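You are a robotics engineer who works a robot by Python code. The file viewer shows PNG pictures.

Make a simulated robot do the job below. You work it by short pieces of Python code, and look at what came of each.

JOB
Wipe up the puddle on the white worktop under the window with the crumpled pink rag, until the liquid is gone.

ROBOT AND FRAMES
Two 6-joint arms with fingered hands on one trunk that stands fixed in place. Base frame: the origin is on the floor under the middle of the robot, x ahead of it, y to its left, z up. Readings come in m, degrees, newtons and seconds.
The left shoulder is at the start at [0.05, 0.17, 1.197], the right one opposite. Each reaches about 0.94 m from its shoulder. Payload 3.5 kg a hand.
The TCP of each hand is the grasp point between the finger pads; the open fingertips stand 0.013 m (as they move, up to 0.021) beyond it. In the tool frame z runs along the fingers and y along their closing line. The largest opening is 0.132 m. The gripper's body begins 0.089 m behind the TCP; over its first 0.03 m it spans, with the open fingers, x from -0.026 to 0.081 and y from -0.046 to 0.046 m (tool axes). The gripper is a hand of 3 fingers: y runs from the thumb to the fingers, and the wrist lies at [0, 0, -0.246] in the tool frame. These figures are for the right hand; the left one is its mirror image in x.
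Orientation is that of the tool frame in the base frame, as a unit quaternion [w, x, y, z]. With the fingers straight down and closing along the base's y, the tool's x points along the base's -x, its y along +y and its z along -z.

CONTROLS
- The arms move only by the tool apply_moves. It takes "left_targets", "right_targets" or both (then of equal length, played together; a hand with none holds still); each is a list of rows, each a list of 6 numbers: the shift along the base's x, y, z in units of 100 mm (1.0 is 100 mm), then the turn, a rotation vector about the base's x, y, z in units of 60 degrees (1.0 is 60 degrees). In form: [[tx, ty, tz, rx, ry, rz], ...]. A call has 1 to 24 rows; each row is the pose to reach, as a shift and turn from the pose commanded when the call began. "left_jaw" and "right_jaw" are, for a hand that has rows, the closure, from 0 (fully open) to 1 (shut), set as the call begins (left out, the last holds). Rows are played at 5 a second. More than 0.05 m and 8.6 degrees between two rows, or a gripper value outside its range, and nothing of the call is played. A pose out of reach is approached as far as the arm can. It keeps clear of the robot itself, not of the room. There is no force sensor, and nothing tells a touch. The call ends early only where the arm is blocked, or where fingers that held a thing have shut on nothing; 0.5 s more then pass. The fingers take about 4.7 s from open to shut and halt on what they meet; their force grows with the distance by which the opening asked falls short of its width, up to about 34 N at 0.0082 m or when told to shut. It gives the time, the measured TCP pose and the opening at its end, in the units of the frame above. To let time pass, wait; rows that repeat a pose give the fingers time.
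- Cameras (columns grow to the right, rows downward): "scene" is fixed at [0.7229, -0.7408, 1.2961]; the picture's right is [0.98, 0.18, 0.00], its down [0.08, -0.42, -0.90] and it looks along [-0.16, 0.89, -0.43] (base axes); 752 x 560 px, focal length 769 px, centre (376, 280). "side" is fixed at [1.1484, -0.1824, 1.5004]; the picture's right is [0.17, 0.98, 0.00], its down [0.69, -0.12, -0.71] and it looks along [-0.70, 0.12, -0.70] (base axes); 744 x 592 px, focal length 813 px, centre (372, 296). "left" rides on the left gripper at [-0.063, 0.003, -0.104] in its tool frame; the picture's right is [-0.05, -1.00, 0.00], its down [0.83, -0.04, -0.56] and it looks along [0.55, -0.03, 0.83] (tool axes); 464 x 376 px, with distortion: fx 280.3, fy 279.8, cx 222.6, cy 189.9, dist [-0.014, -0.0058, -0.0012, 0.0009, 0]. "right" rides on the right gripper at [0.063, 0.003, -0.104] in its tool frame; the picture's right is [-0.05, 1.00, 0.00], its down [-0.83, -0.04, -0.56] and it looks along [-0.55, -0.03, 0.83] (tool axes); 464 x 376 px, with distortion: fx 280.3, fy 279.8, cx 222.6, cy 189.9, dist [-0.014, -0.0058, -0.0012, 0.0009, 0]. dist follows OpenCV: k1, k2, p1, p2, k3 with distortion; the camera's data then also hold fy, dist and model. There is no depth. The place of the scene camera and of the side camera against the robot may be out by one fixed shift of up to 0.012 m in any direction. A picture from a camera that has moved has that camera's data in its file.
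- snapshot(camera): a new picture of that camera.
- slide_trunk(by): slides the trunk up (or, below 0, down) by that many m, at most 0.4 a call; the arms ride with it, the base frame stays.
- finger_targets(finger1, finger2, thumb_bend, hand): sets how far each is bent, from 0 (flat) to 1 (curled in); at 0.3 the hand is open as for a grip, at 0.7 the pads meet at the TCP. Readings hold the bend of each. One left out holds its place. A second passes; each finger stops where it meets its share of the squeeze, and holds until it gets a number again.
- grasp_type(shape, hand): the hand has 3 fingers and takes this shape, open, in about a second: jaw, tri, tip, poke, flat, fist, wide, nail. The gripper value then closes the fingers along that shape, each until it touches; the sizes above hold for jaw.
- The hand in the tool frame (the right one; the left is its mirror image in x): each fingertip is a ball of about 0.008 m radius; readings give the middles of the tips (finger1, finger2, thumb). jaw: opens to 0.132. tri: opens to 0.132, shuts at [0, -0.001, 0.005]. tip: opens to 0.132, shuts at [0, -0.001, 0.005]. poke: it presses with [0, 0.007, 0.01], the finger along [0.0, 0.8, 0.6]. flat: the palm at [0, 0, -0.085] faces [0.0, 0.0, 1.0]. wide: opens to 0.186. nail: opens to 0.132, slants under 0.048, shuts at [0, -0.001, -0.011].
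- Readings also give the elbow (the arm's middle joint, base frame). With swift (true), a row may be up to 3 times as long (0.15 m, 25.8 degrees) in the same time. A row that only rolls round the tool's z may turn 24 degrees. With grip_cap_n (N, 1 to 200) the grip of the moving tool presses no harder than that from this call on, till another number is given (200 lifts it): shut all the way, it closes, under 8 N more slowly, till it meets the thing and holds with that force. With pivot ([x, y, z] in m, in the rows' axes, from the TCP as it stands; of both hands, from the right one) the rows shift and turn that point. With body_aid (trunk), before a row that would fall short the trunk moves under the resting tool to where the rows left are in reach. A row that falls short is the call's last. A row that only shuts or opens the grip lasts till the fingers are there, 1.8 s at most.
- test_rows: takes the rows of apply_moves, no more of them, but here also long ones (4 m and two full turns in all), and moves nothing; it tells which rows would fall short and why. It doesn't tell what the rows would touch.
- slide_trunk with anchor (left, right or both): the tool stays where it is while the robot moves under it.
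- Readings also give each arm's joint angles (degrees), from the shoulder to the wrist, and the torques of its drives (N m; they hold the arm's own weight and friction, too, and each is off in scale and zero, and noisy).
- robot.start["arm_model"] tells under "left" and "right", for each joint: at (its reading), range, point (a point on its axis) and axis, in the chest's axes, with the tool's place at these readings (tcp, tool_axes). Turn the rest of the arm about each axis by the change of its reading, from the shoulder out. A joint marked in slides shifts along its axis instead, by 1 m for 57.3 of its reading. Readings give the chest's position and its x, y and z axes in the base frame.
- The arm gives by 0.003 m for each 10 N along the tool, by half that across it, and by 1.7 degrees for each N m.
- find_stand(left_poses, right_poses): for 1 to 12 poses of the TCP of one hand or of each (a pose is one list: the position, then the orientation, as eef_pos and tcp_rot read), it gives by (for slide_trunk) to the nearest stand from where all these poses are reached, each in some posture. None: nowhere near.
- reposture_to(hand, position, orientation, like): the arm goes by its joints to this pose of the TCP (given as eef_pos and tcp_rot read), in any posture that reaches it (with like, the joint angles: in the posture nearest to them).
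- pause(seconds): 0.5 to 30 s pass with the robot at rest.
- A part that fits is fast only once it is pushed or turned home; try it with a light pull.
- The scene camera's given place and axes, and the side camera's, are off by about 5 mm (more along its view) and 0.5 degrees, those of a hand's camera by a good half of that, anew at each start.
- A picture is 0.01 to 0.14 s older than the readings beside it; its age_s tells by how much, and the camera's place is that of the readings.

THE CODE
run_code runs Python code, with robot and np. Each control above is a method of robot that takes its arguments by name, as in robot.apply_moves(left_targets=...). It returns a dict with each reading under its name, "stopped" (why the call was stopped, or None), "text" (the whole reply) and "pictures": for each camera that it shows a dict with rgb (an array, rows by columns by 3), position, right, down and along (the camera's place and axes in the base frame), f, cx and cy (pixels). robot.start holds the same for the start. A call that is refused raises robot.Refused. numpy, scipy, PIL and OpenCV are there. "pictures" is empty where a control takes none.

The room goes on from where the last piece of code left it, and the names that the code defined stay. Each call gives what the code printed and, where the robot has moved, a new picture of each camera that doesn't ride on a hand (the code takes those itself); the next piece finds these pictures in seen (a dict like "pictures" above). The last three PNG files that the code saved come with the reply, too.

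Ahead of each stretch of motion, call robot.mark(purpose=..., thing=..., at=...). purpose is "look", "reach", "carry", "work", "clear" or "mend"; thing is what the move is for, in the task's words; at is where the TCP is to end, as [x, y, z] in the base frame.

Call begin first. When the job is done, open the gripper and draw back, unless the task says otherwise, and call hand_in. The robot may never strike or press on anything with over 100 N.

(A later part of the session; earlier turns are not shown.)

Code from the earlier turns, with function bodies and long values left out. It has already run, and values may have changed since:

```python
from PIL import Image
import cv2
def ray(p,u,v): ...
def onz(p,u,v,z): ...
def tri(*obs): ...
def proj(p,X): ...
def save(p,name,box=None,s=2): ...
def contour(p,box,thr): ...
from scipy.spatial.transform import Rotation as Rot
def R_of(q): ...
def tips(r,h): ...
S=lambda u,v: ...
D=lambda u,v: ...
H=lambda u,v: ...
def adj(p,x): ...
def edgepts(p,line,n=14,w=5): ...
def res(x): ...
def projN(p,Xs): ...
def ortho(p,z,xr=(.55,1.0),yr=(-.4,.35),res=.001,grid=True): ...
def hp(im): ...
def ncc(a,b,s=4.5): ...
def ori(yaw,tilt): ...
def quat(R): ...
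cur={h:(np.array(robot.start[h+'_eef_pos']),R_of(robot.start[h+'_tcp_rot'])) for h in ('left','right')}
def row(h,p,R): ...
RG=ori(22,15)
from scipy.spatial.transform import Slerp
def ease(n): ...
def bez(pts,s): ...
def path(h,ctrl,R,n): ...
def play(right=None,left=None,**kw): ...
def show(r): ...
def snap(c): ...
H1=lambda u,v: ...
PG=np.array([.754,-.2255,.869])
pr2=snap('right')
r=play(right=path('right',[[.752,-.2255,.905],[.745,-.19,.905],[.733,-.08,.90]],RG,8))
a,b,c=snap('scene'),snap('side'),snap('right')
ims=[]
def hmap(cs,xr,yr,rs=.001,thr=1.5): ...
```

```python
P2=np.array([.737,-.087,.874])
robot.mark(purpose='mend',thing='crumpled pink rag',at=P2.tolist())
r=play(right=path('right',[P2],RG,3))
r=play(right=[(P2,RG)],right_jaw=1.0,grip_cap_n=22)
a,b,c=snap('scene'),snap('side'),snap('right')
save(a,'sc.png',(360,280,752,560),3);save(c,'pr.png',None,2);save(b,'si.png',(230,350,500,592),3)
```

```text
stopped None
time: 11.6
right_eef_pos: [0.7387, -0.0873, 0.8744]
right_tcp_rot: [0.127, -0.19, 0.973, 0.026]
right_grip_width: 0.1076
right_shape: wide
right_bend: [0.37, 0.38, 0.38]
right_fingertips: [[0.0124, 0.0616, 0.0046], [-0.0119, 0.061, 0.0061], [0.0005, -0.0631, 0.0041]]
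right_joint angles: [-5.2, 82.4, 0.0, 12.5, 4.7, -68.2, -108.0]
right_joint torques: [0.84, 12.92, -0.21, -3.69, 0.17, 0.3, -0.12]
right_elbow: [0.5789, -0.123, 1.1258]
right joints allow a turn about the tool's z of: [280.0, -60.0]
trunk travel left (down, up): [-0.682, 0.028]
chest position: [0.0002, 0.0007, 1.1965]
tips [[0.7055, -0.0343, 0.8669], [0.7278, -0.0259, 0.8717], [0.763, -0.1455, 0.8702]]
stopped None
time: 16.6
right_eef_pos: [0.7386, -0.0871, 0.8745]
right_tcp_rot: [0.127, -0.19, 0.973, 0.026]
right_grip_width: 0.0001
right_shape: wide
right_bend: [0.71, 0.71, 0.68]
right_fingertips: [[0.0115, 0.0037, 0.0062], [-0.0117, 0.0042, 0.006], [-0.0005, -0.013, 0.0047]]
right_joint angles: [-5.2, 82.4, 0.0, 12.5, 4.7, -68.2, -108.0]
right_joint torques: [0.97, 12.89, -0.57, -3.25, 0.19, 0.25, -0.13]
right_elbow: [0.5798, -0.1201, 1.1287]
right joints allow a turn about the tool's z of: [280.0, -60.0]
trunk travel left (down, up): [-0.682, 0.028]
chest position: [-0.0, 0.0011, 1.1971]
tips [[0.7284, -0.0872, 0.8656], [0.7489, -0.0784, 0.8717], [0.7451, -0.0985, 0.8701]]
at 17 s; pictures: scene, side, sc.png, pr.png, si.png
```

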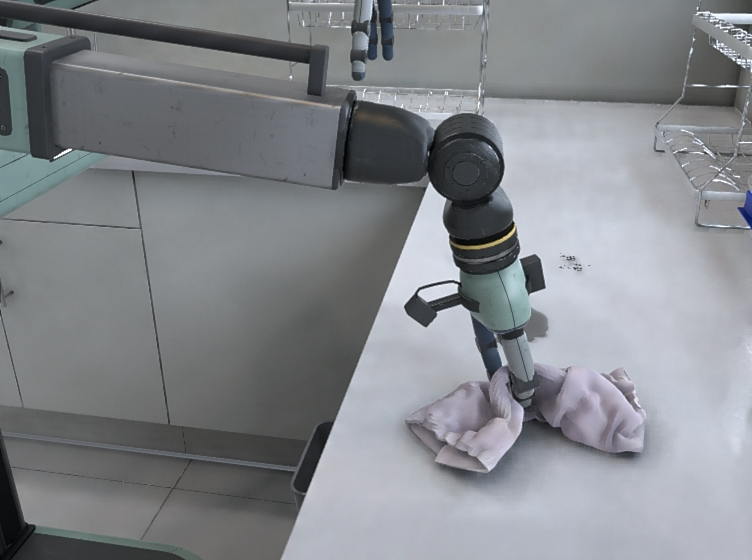

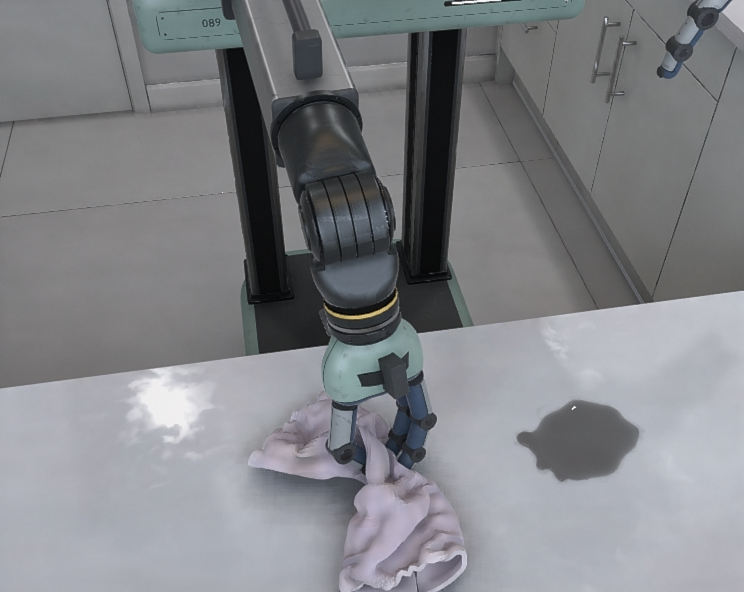

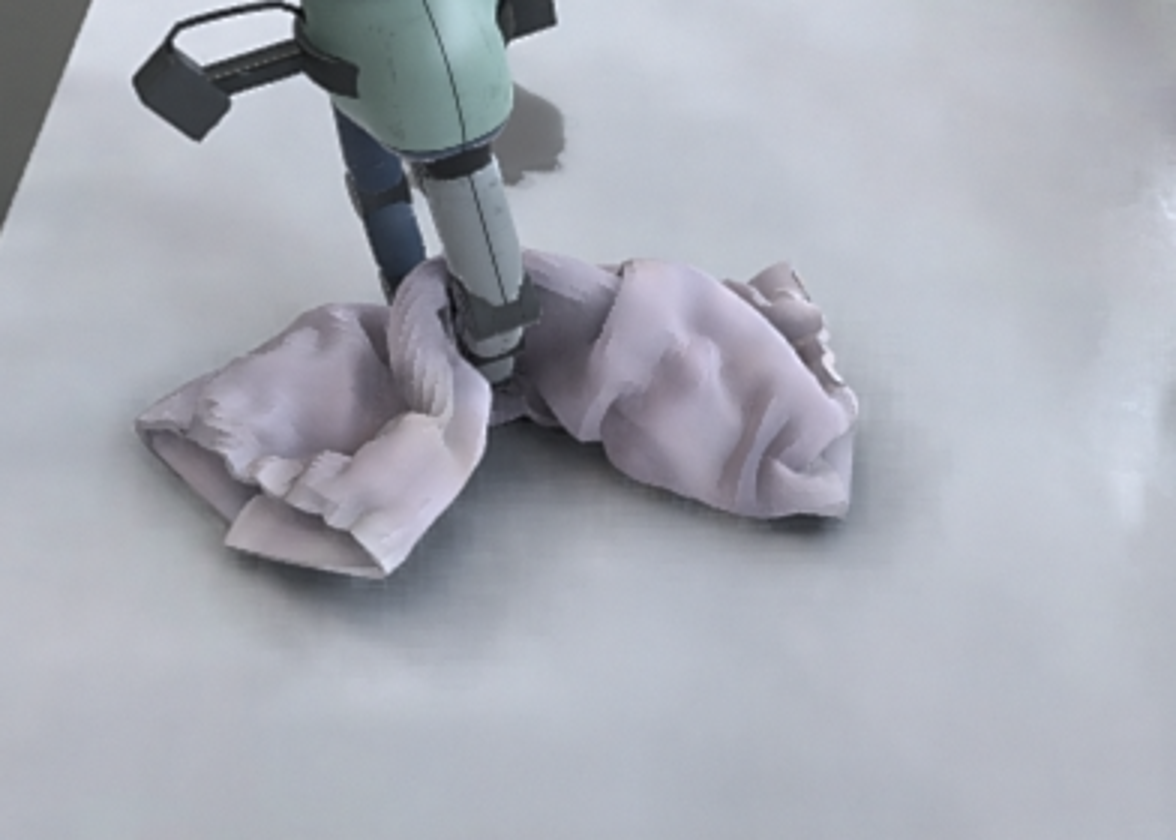

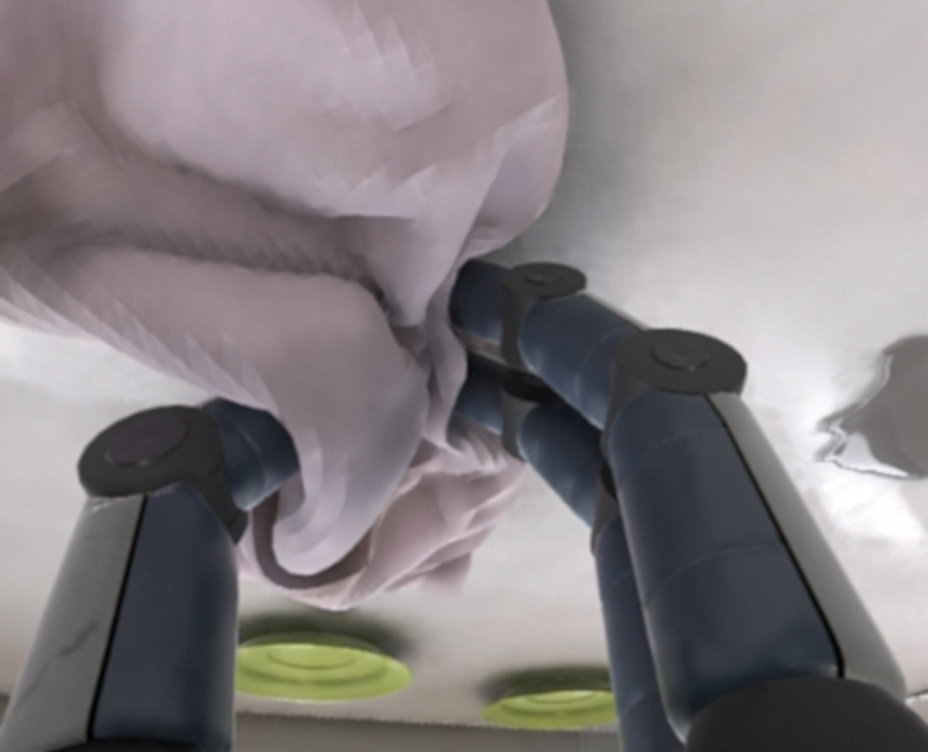

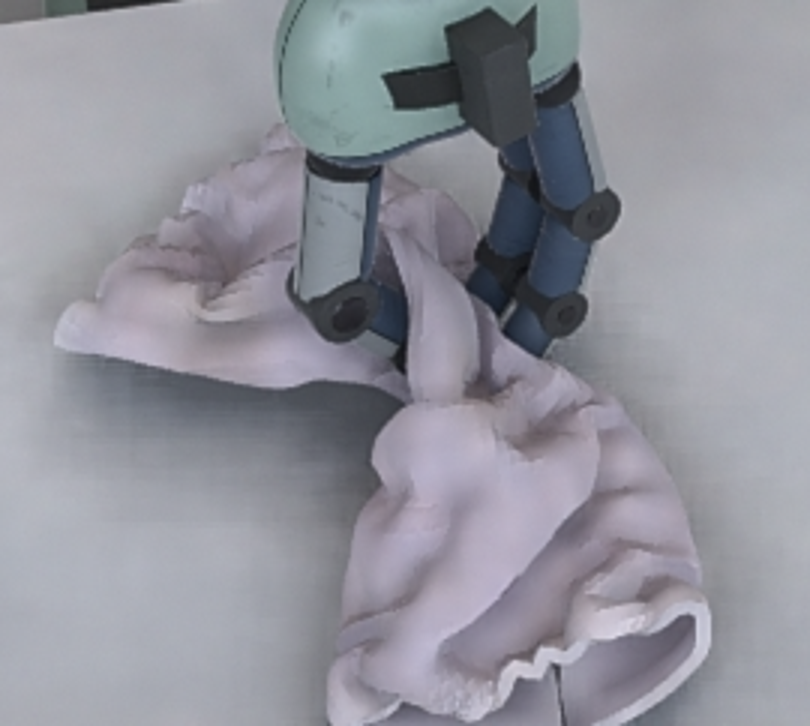

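```python
from scipy.interpolate import CubicSpline, PchipInterpolator
def spline(pts,step=.018,R=None):
    p0,Rc=cur['right'];R=Rc if R is None else R
    pts=np.array([p0]+list(pts));d=np.r_[0,np.cumsum(np.linalg.norm(np.diff(pts,axis=0),axis=1))]
    f=CubicSpline(d,pts[:,:2],bc_type='natural');g=PchipInterpolator(d,pts[:,2]);sl=Slerp([0,1],Rot.concatenate([Rc,R]))
    n=int(np.ceil(d[-1]/step));return [(np.r_[f(s),g(s)],sl(min(1,s/d[-1]))) for s in np.linspace(0,d[-1],n+1)[1:]]
def test(ps):
    t=robot.test_rows(right_targets=[row('right',p,R) for p,R in ps[:24]])['text'];print(t.split('\n')[0]);return t.startswith('every')
ZW=.869
ps=spline([[.733,-.04,ZW],[.722,.06,ZW],[.712,.17,ZW]],.016)
if test(ps):
    robot.mark(purpose='work',thing='puddle on the white worktop',at=ps[-1][0].tolist())
    r=play(right=ps)
    a,b,c=snap('scene'),snap('side'),snap('right')
    save(a,'sc.png',(380,220,680,440),4);save(c,'pr.png',None,2);save(b,'si.png',(444,330,744,592),3)
```

```text
every row is in reach
stopped None
time: 20.5
right_eef_pos: [0.7132, 0.1708, 0.8698]
right_tcp_rot: [0.127, -0.19, 0.973, 0.025]
right_grip_width: 0.0001
right_shape: wide
right_bend: [0.71, 0.71, 0.68]
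right_fingertips: [[0.0115, 0.0037, 0.0062], [-0.0117, 0.0042, 0.006], [-0.0005, -0.013, 0.0047]]
right_joint angles: [-27.7, 82.7, 0.0, 15.3, -1.6, -67.9, -83.9]
right_joint torques: [-0.01, 13.7, -0.21, -2.59, 0.4, 0.33, -0.1]
right_elbow: [0.5648, 0.0996, 1.1238]
right joints allow a turn about the tool's z of: [250.0, -80.0]
trunk travel left (down, up): [-0.682, 0.028]
chest position: [-0.0001, 0.0013, 1.1971]
tips [[0.703, 0.1706, 0.8609], [0.7235, 0.1795, 0.867], [0.7197, 0.1594, 0.8654]]
at 21 s; pictures: scene, side, sc.png, pr.png, si.png
```

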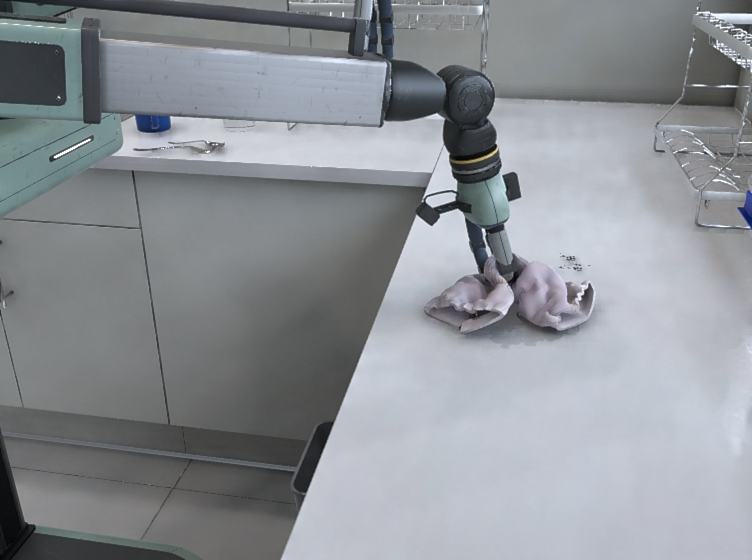

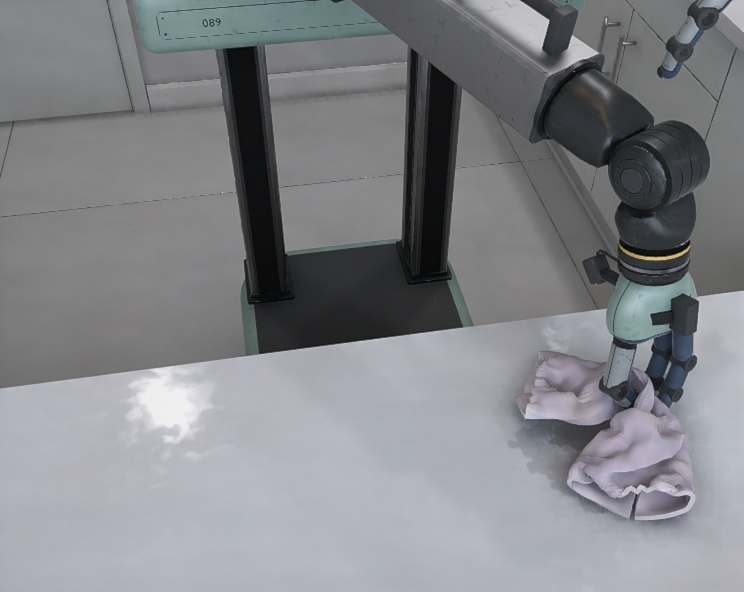

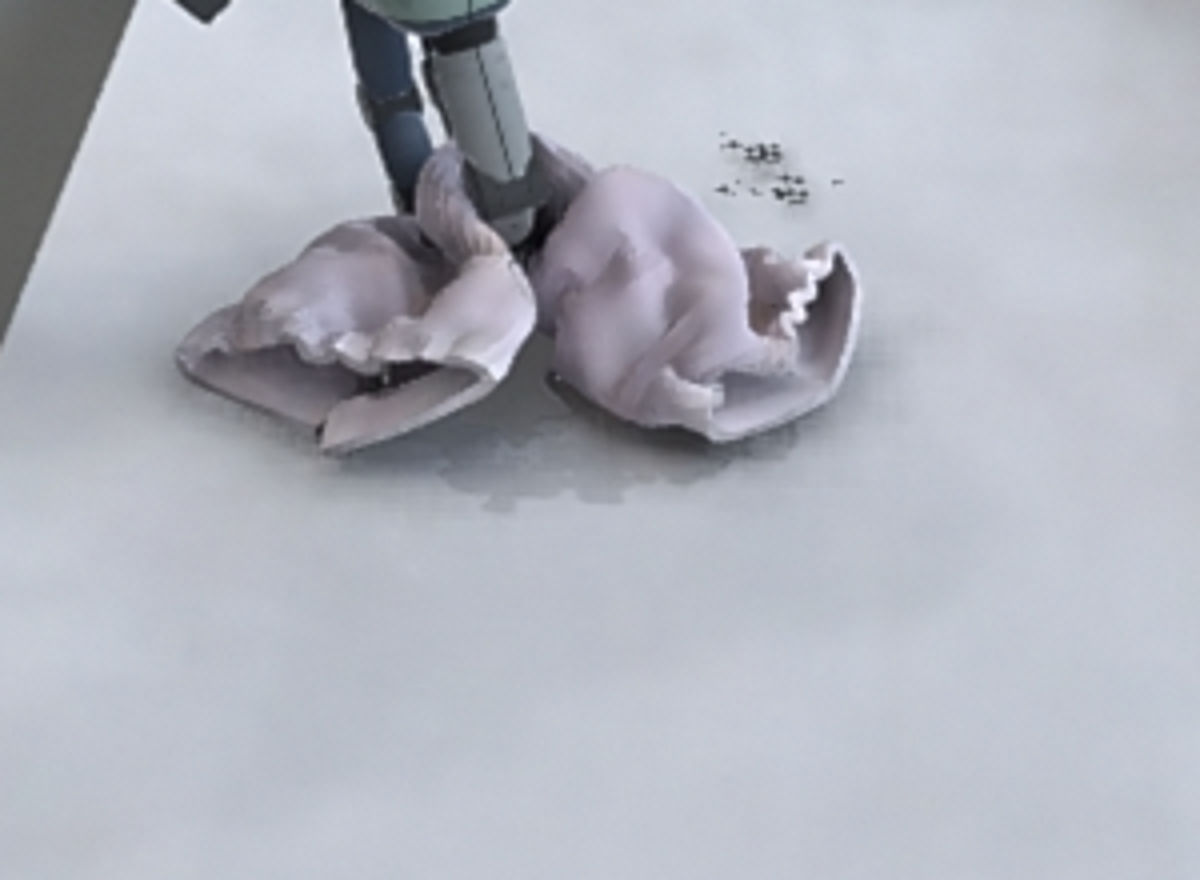

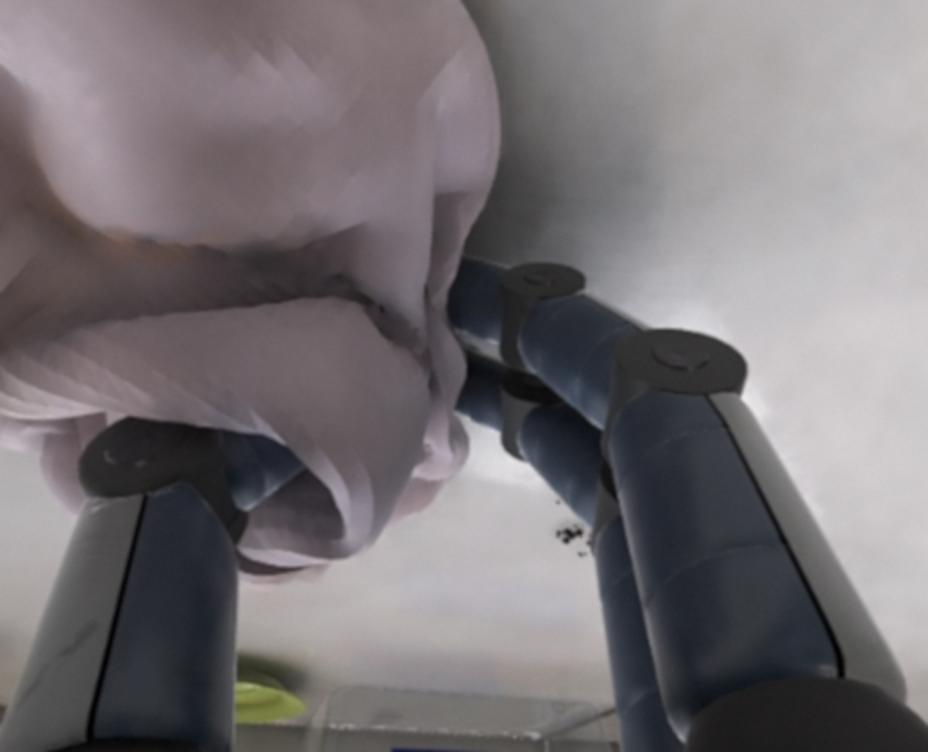

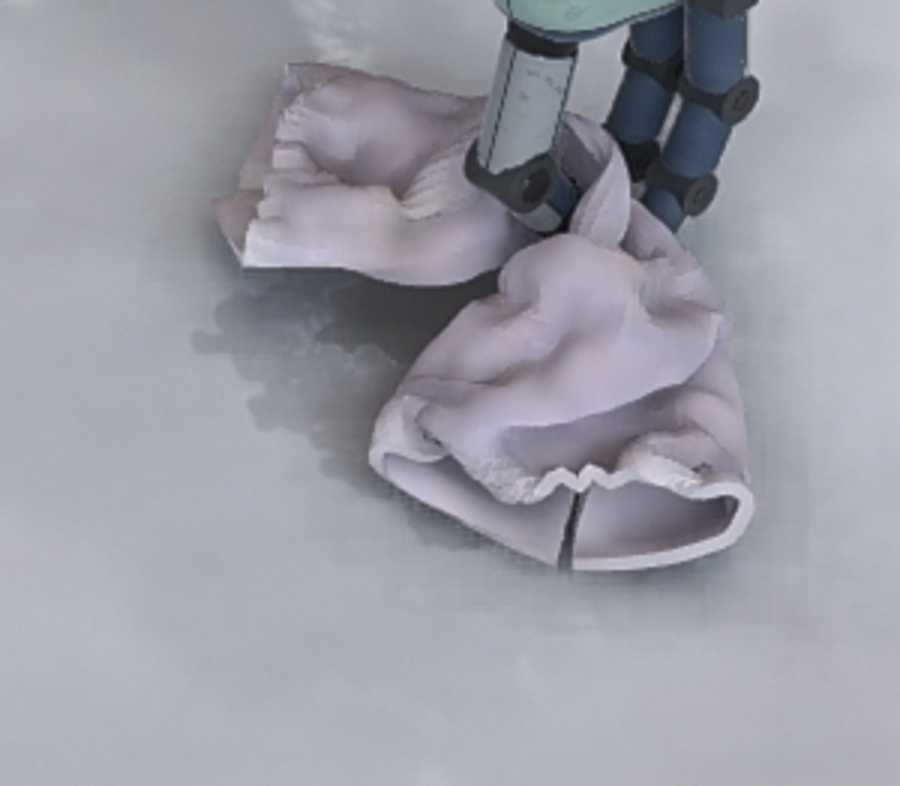

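```python
ps=spline([[.692,.178,ZW],[.68,.14,ZW],[.683,.04,ZW],[.705,-.025,ZW]],.016)
def look():
    global a,b,c
    a,b,c=snap('scene'),snap('side'),snap('right')
    save(c,'pr.png',None,2)
    Image.fromarray(np.hstack([ortho(cm,.85,(.56,.9),(-.1,.33),.0006) for cm in (a,b)])).save('o.png')
if test(ps):
    robot.mark(purpose='work',thing='puddle on the white worktop',at=ps[-1][0].tolist())
    r=play(right=ps);look()
```

```text
every row is in reach
stopped None
time: 24.0
right_eef_pos: [0.704, -0.0244, 0.8709]
right_tcp_rot: [0.127, -0.189, 0.973, 0.026]
right_grip_width: 0.0001
right_shape: wide
right_bend: [0.71, 0.71, 0.68]
right_fingertips: [[0.0115, 0.0037, 0.0062], [-0.0117, 0.0042, 0.006], [-0.0005, -0.013, 0.0047]]
right_joint angles: [-11.5, 81.8, 0.0, 11.2, 3.1, -67.2, -101.4]
right_joint torques: [1.7, 12.74, -0.24, -3.81, -0.04, 0.26, -0.13]
right_elbow: [0.5495, -0.0707, 1.1254]
right joints allow a turn about the tool's z of: [270.0, -70.0]
trunk travel left (down, up): [-0.682, 0.028]
chest position: [-0.0001, 0.0012, 1.1971]
tips [[0.6938, -0.0245, 0.862], [0.7143, -0.0157, 0.8681], [0.7104, -0.0358, 0.8665]]
at 24 s; pictures: scene, side, pr.png, o.png
```

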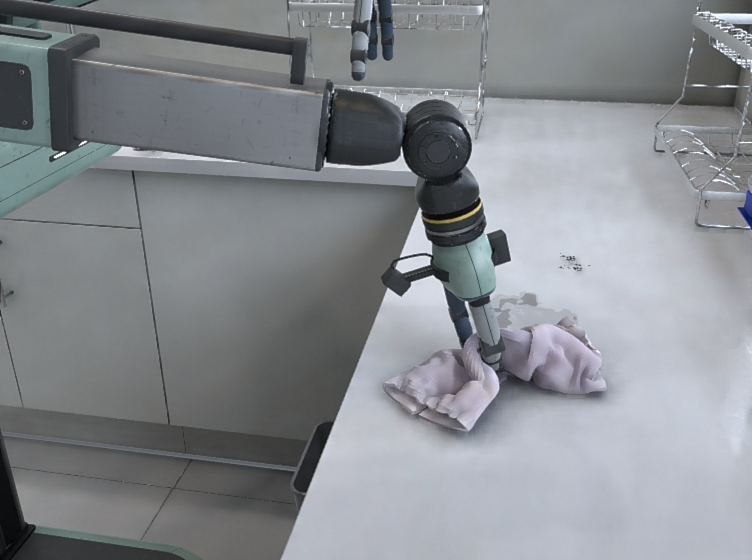

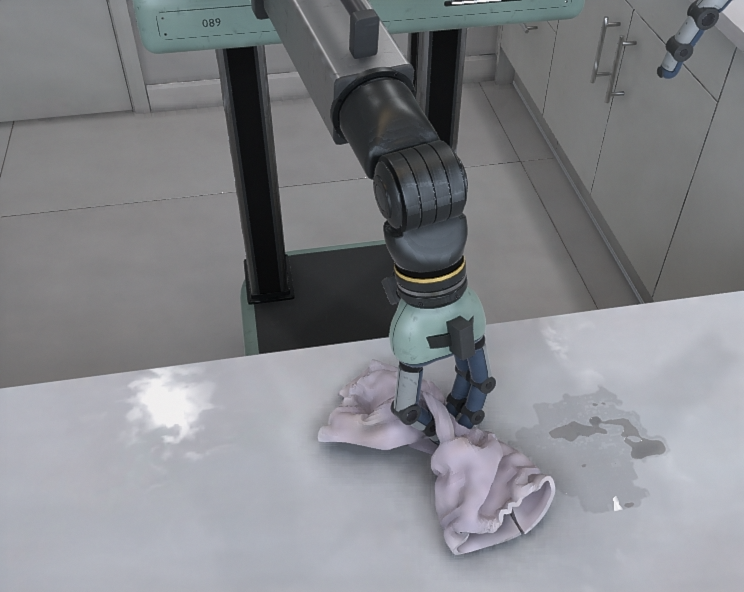

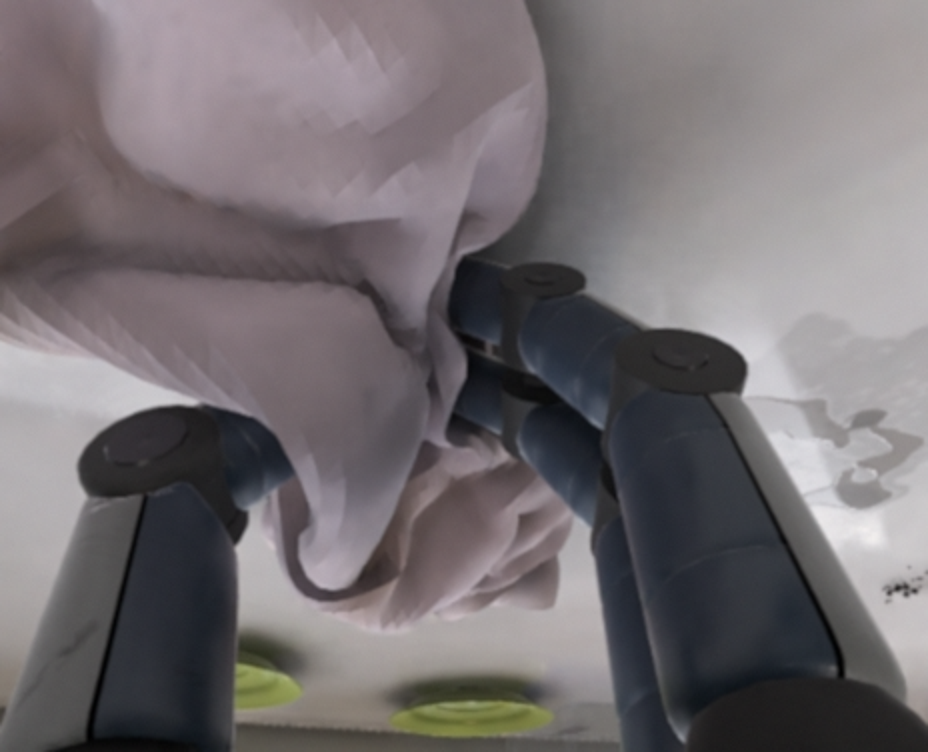

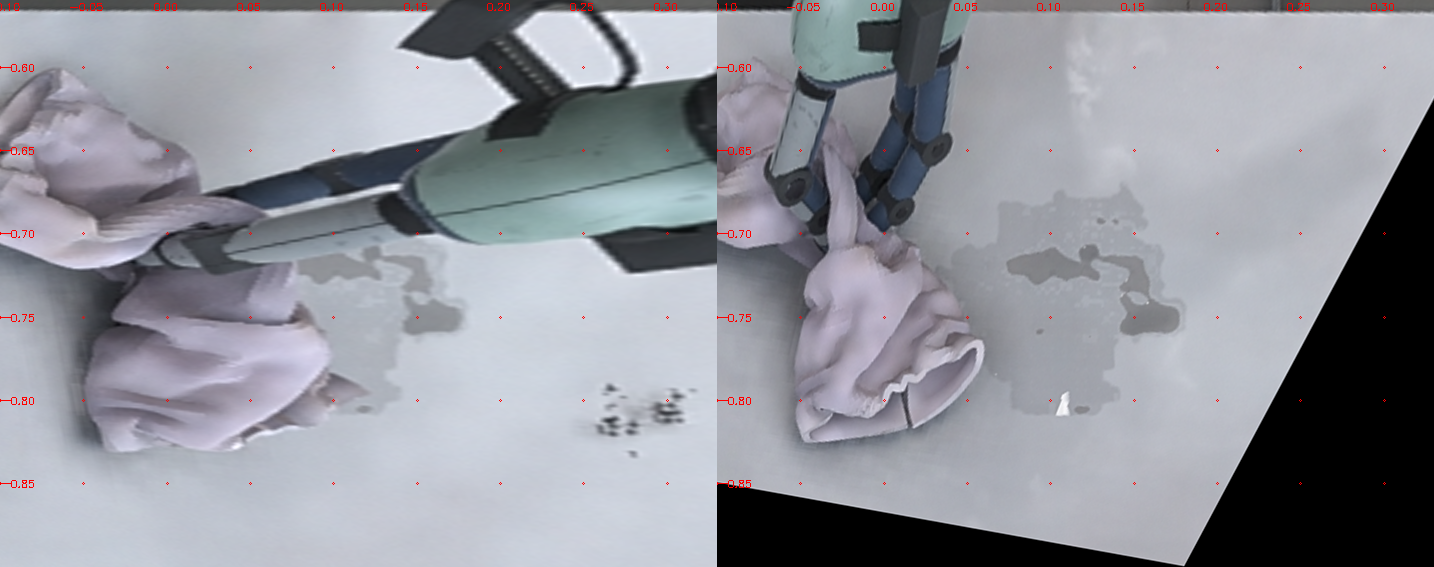

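```python
def wipe(pts,step=.016,R=None,nturn=6):
    p0,Rc=cur['right'];ps=spline(pts,step)
    if R is not None:
        sl=Slerp([0,1],Rot.concatenate([Rc,R]));ps=[(p,sl(min(1,(i+1)/nturn))) for i,(p,_) in enumerate(ps)]
    k=int(np.ceil(len(ps)/24));m=int(np.ceil(len(ps)/k))
    if not test(ps[k-1::k]): return None
    robot.mark(purpose='work',thing='puddle on the white worktop',at=ps[-1][0].tolist())
    for i in range(0,len(ps),m):
        r=play(right=ps[i:i+m])
        if r['stopped'] or np.linalg.norm(np.array(r['right_eef_pos'])-cur['right'][0])>.008: print('HALT');break
    return r
def show(r):
    print('stopped',r['stopped']);print(' | '.join(l for l in r['text'].split('\n') if not l.startswith(('left','chest','trunk','right joints','right_elbow','right_fingertips','right_shape'))))
RW=ori(22,22)
r=wipe([[x,y,ZW] for x,y in [(.755,.04),(.765,.12),(.74,.172),(.69,.183),(.665,.14),(.668,.06),(.70,.025),(.738,.07),(.742,.14),(.71,.178),(.675,.16),(.69,.08),(.715,-.03)]],.018,RW)
look()
```

```text
every row is in reach
stopped None
time: 30.0 | right_eef_pos: [0.6869, 0.0343, 0.8696] | right_tcp_rot: [0.187, -0.186, 0.964, 0.035] | right_grip_width: 0.0001 | right_bend: [0.71, 0.71, 0.68] | right_joint angles: [-17.1, 80.4, 0.0, 9.5, 2.1, -58.5, -95.6] | right_joint torques: [1.67, 11.04, -0.5, -3.38, 0.04, 0.4, -0.16]
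stopped None
time: 35.4 | right_eef_pos: [0.7154, -0.0292, 0.8694] | right_tcp_rot: [0.186, -0.187, 0.964, 0.036] | right_grip_width: 0.0001 | right_bend: [0.71, 0.71, 0.68] | right_joint angles: [-10.2, 80.5, 0.0, 10.2, 5.2, -59.1, -103.6] | right_joint torques: [3.21, 9.76, -0.26, -2.82, -0.53, -0.07, -0.17]
at 35 s; pictures: scene, side, pr.png, o.png
```

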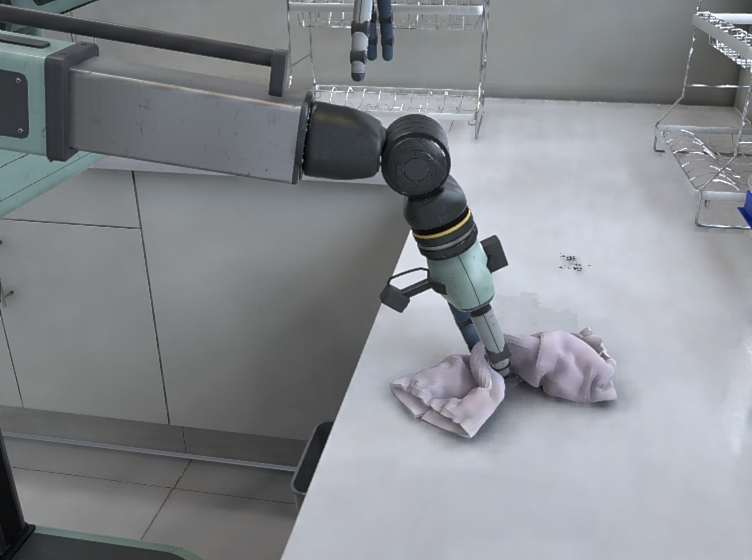

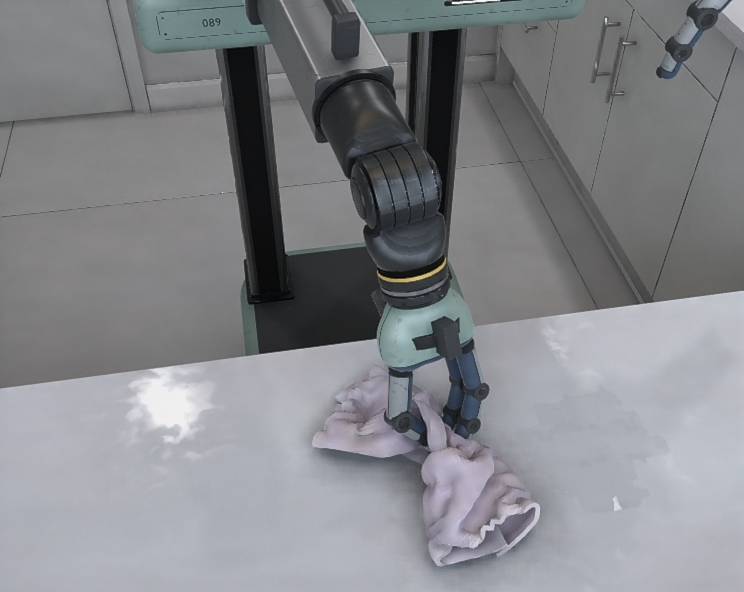

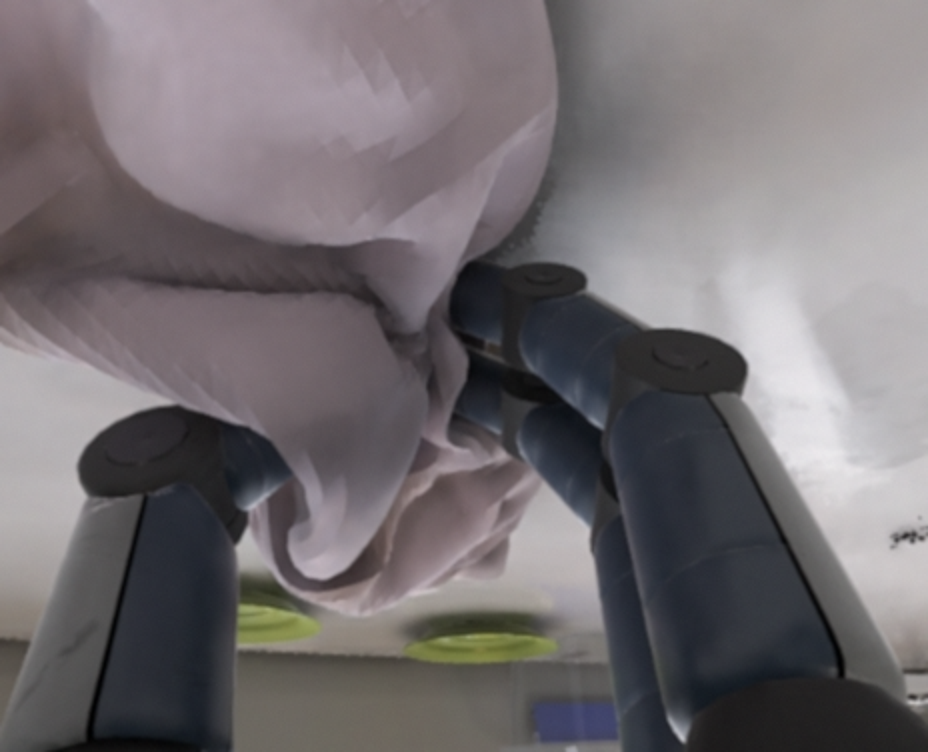

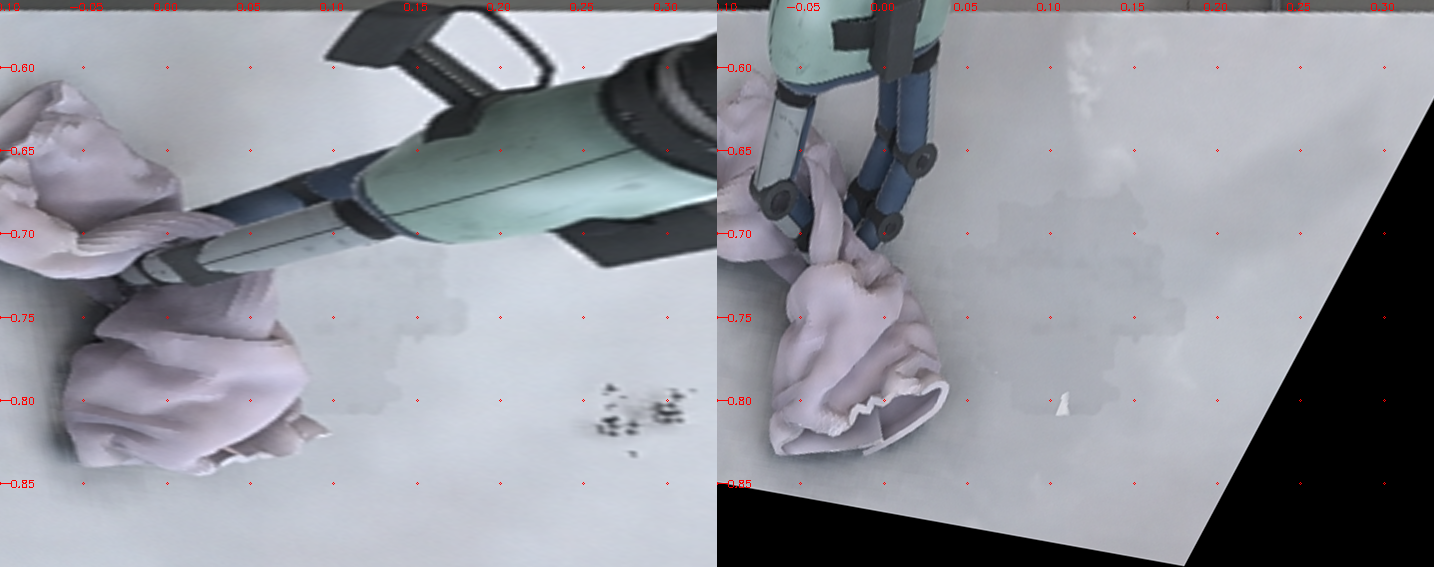

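```python
def enh(cm):
    im=ortho(cm,.85,(.58,.88),(-.05,.27),.0006,False).astype(np.float32).mean(2)
    m=np.median(im[150:380,200:350]);return np.clip(128+(im-m)*6,0,255).astype(np.uint8)
e0=enh(b)
r=robot.pause(seconds=8)
b=snap('side');e1=enh(b)
Image.fromarray(np.hstack([e0,e1])).save('e.png')
```

```text
at 43 s; pictures: scene, side, e.png
```

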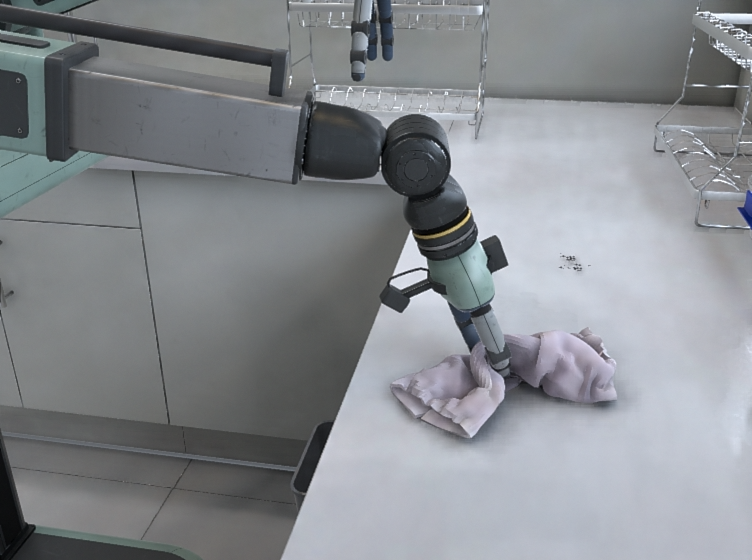

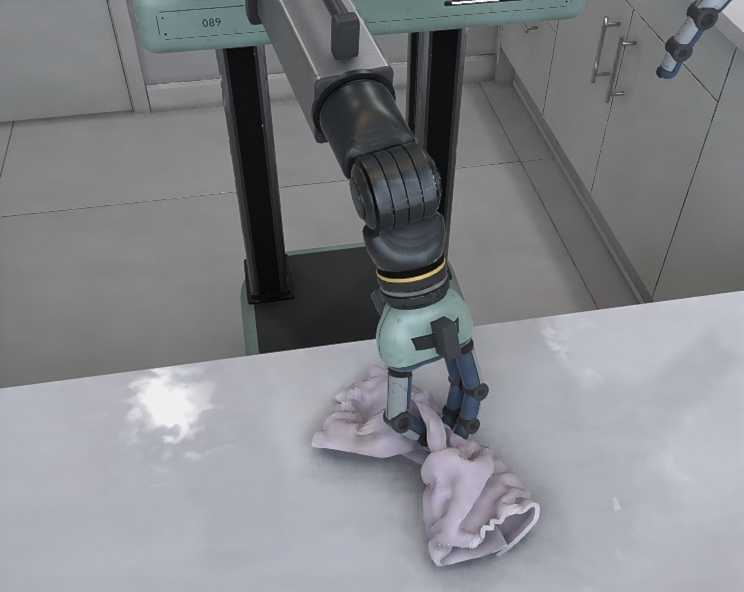

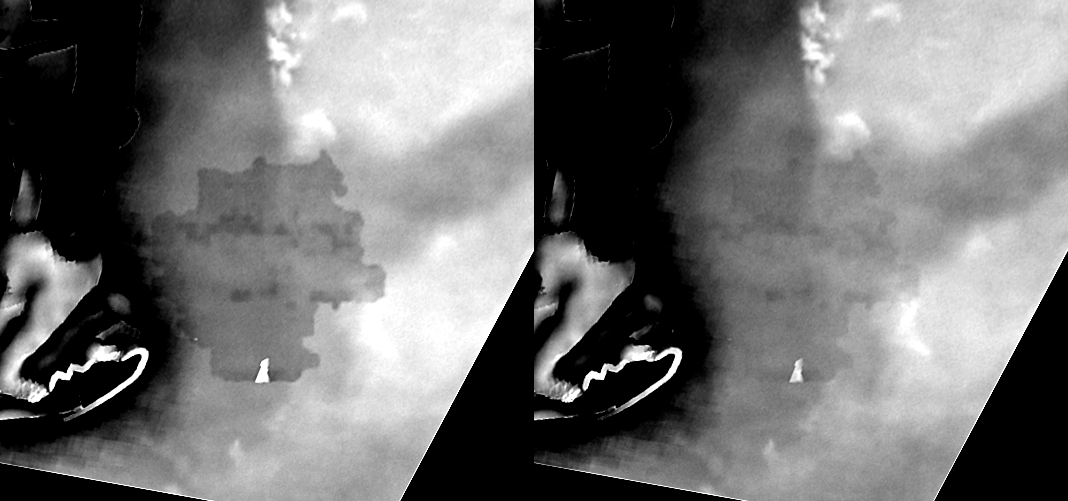

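```python
PB=np.array([.749,-.22,.877])
robot.mark(purpose='carry',thing='crumpled pink rag',at=PB.tolist())
r=play(right=path('right',[[.717,-.04,.925],[.749,-.215,.925],PB],RW,11))
a,b,c=snap('scene'),snap('side'),snap('right')
Image.fromarray(np.vstack([ortho(cm,.85,(.55,.92),(-.36,.36),.0006) for cm in (a,b)])).save('o.png')
Image.fromarray(np.hstack([enh(a),enh(b)])).save('e.png')
save(b,'si.png',(330,280,744,592),3)
```

```text
stopped None
time: 46.1 | right_eef_pos: [0.7499, -0.2201, 0.8757] | right_tcp_rot: [0.186, -0.187, 0.964, 0.036] | right_grip_width: 0.0001 | right_bend: [0.71, 0.71, 0.68] | right_joint angles: [7.8, 81.6, 0.0, 11.8, 12.0, -62.8, -123.5] | right_joint torques: [1.52, 12.4, -0.37, -3.77, 0.11, 0.49, -0.13]
at 46 s; pictures: scene, side, o.png, e.png, si.png
```

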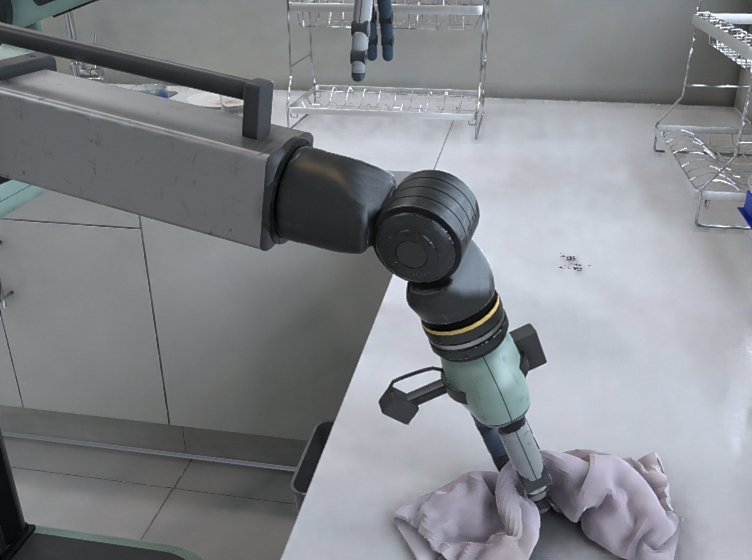

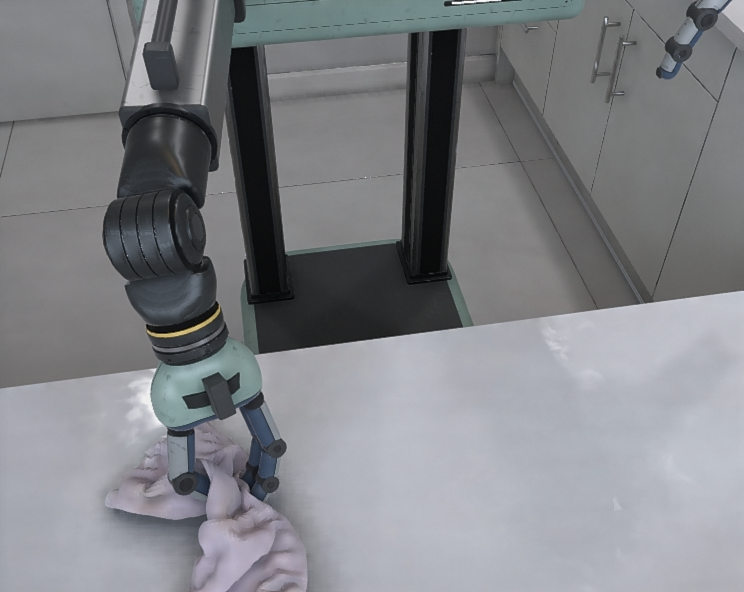

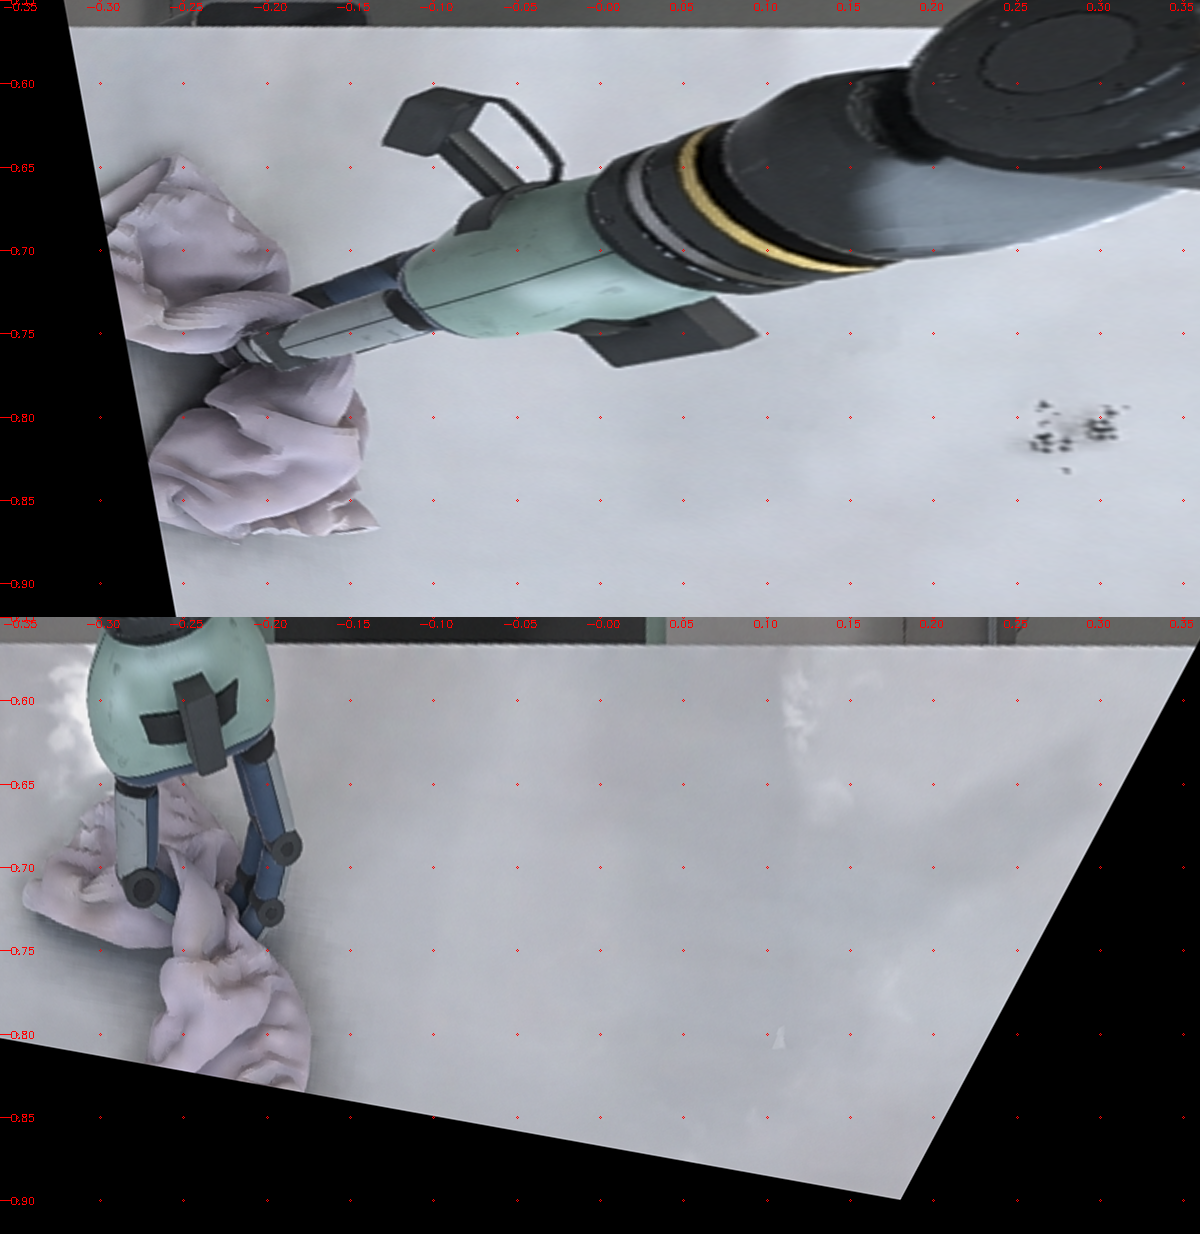

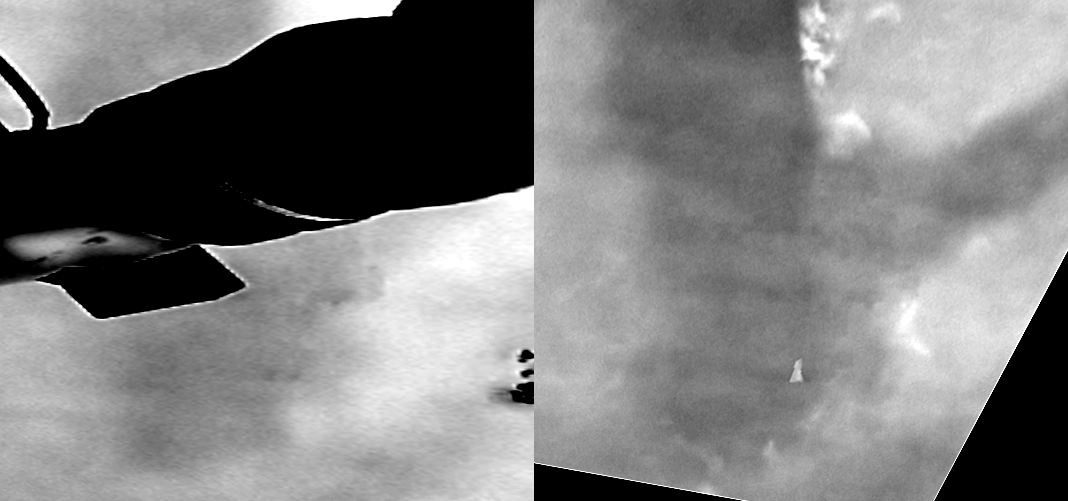

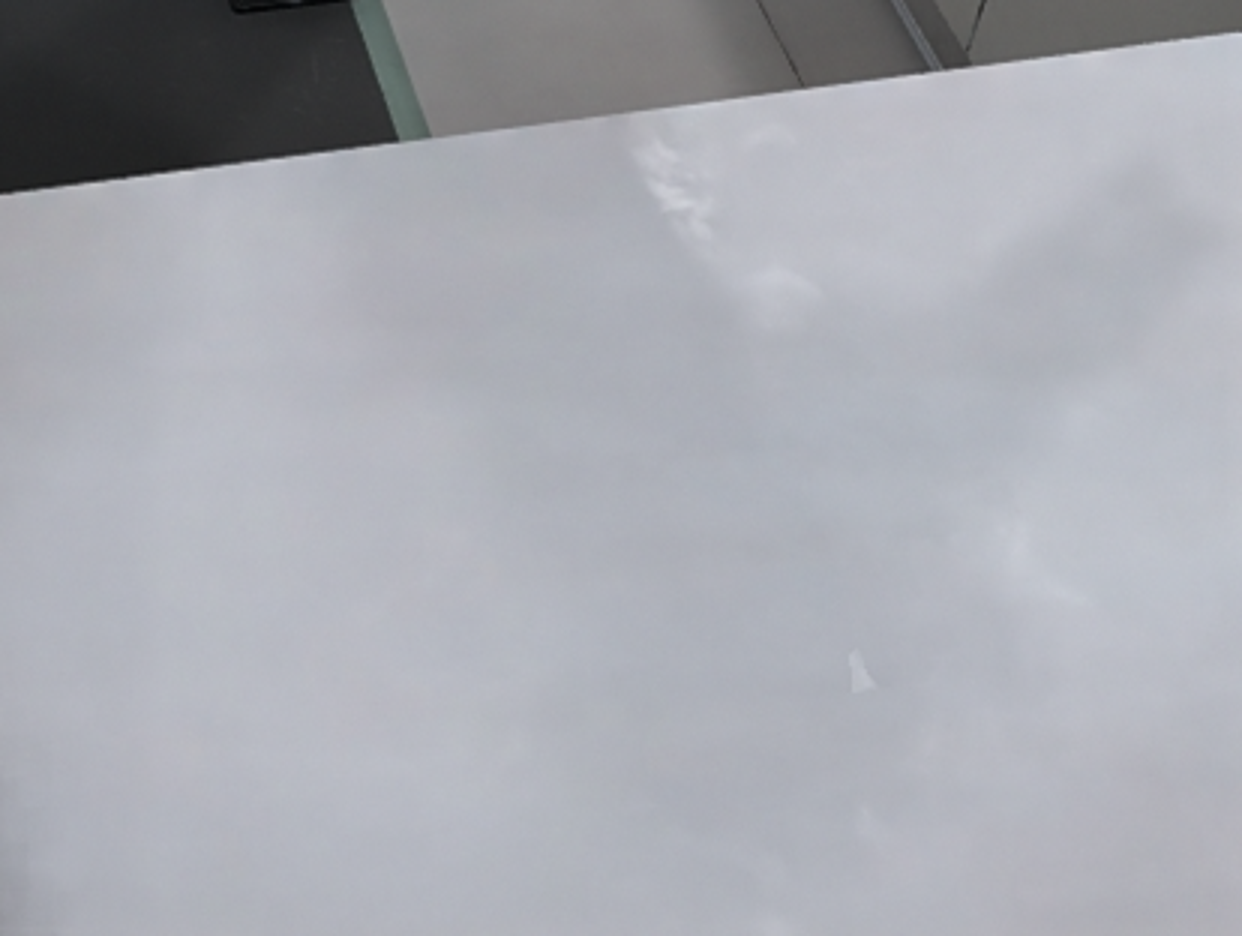

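```python
PE=np.array([.64,-.28,1.06])
robot.mark(purpose='clear',thing='crumpled pink rag',at=PE.tolist())
r=play(right=[(PB,RW)],right_jaw=0.12)
c=snap('right');save(c,'pr.png',None,2)
```

```text
stopped None
time: 47.9 | right_eef_pos: [0.7499, -0.2201, 0.8754] | right_tcp_rot: [0.187, -0.187, 0.964, 0.035] | right_grip_width: 0.1639 | right_bend: [0.16, 0.16, 0.05] | right_joint angles: [7.8, 81.6, 0.0, 11.8, 12.0, -62.8, -123.5] | right_joint torques: [1.15, 12.97, -0.35, -3.92, 0.24, 0.3, -0.07]
at 48 s; pictures: scene, side, pr.png
```

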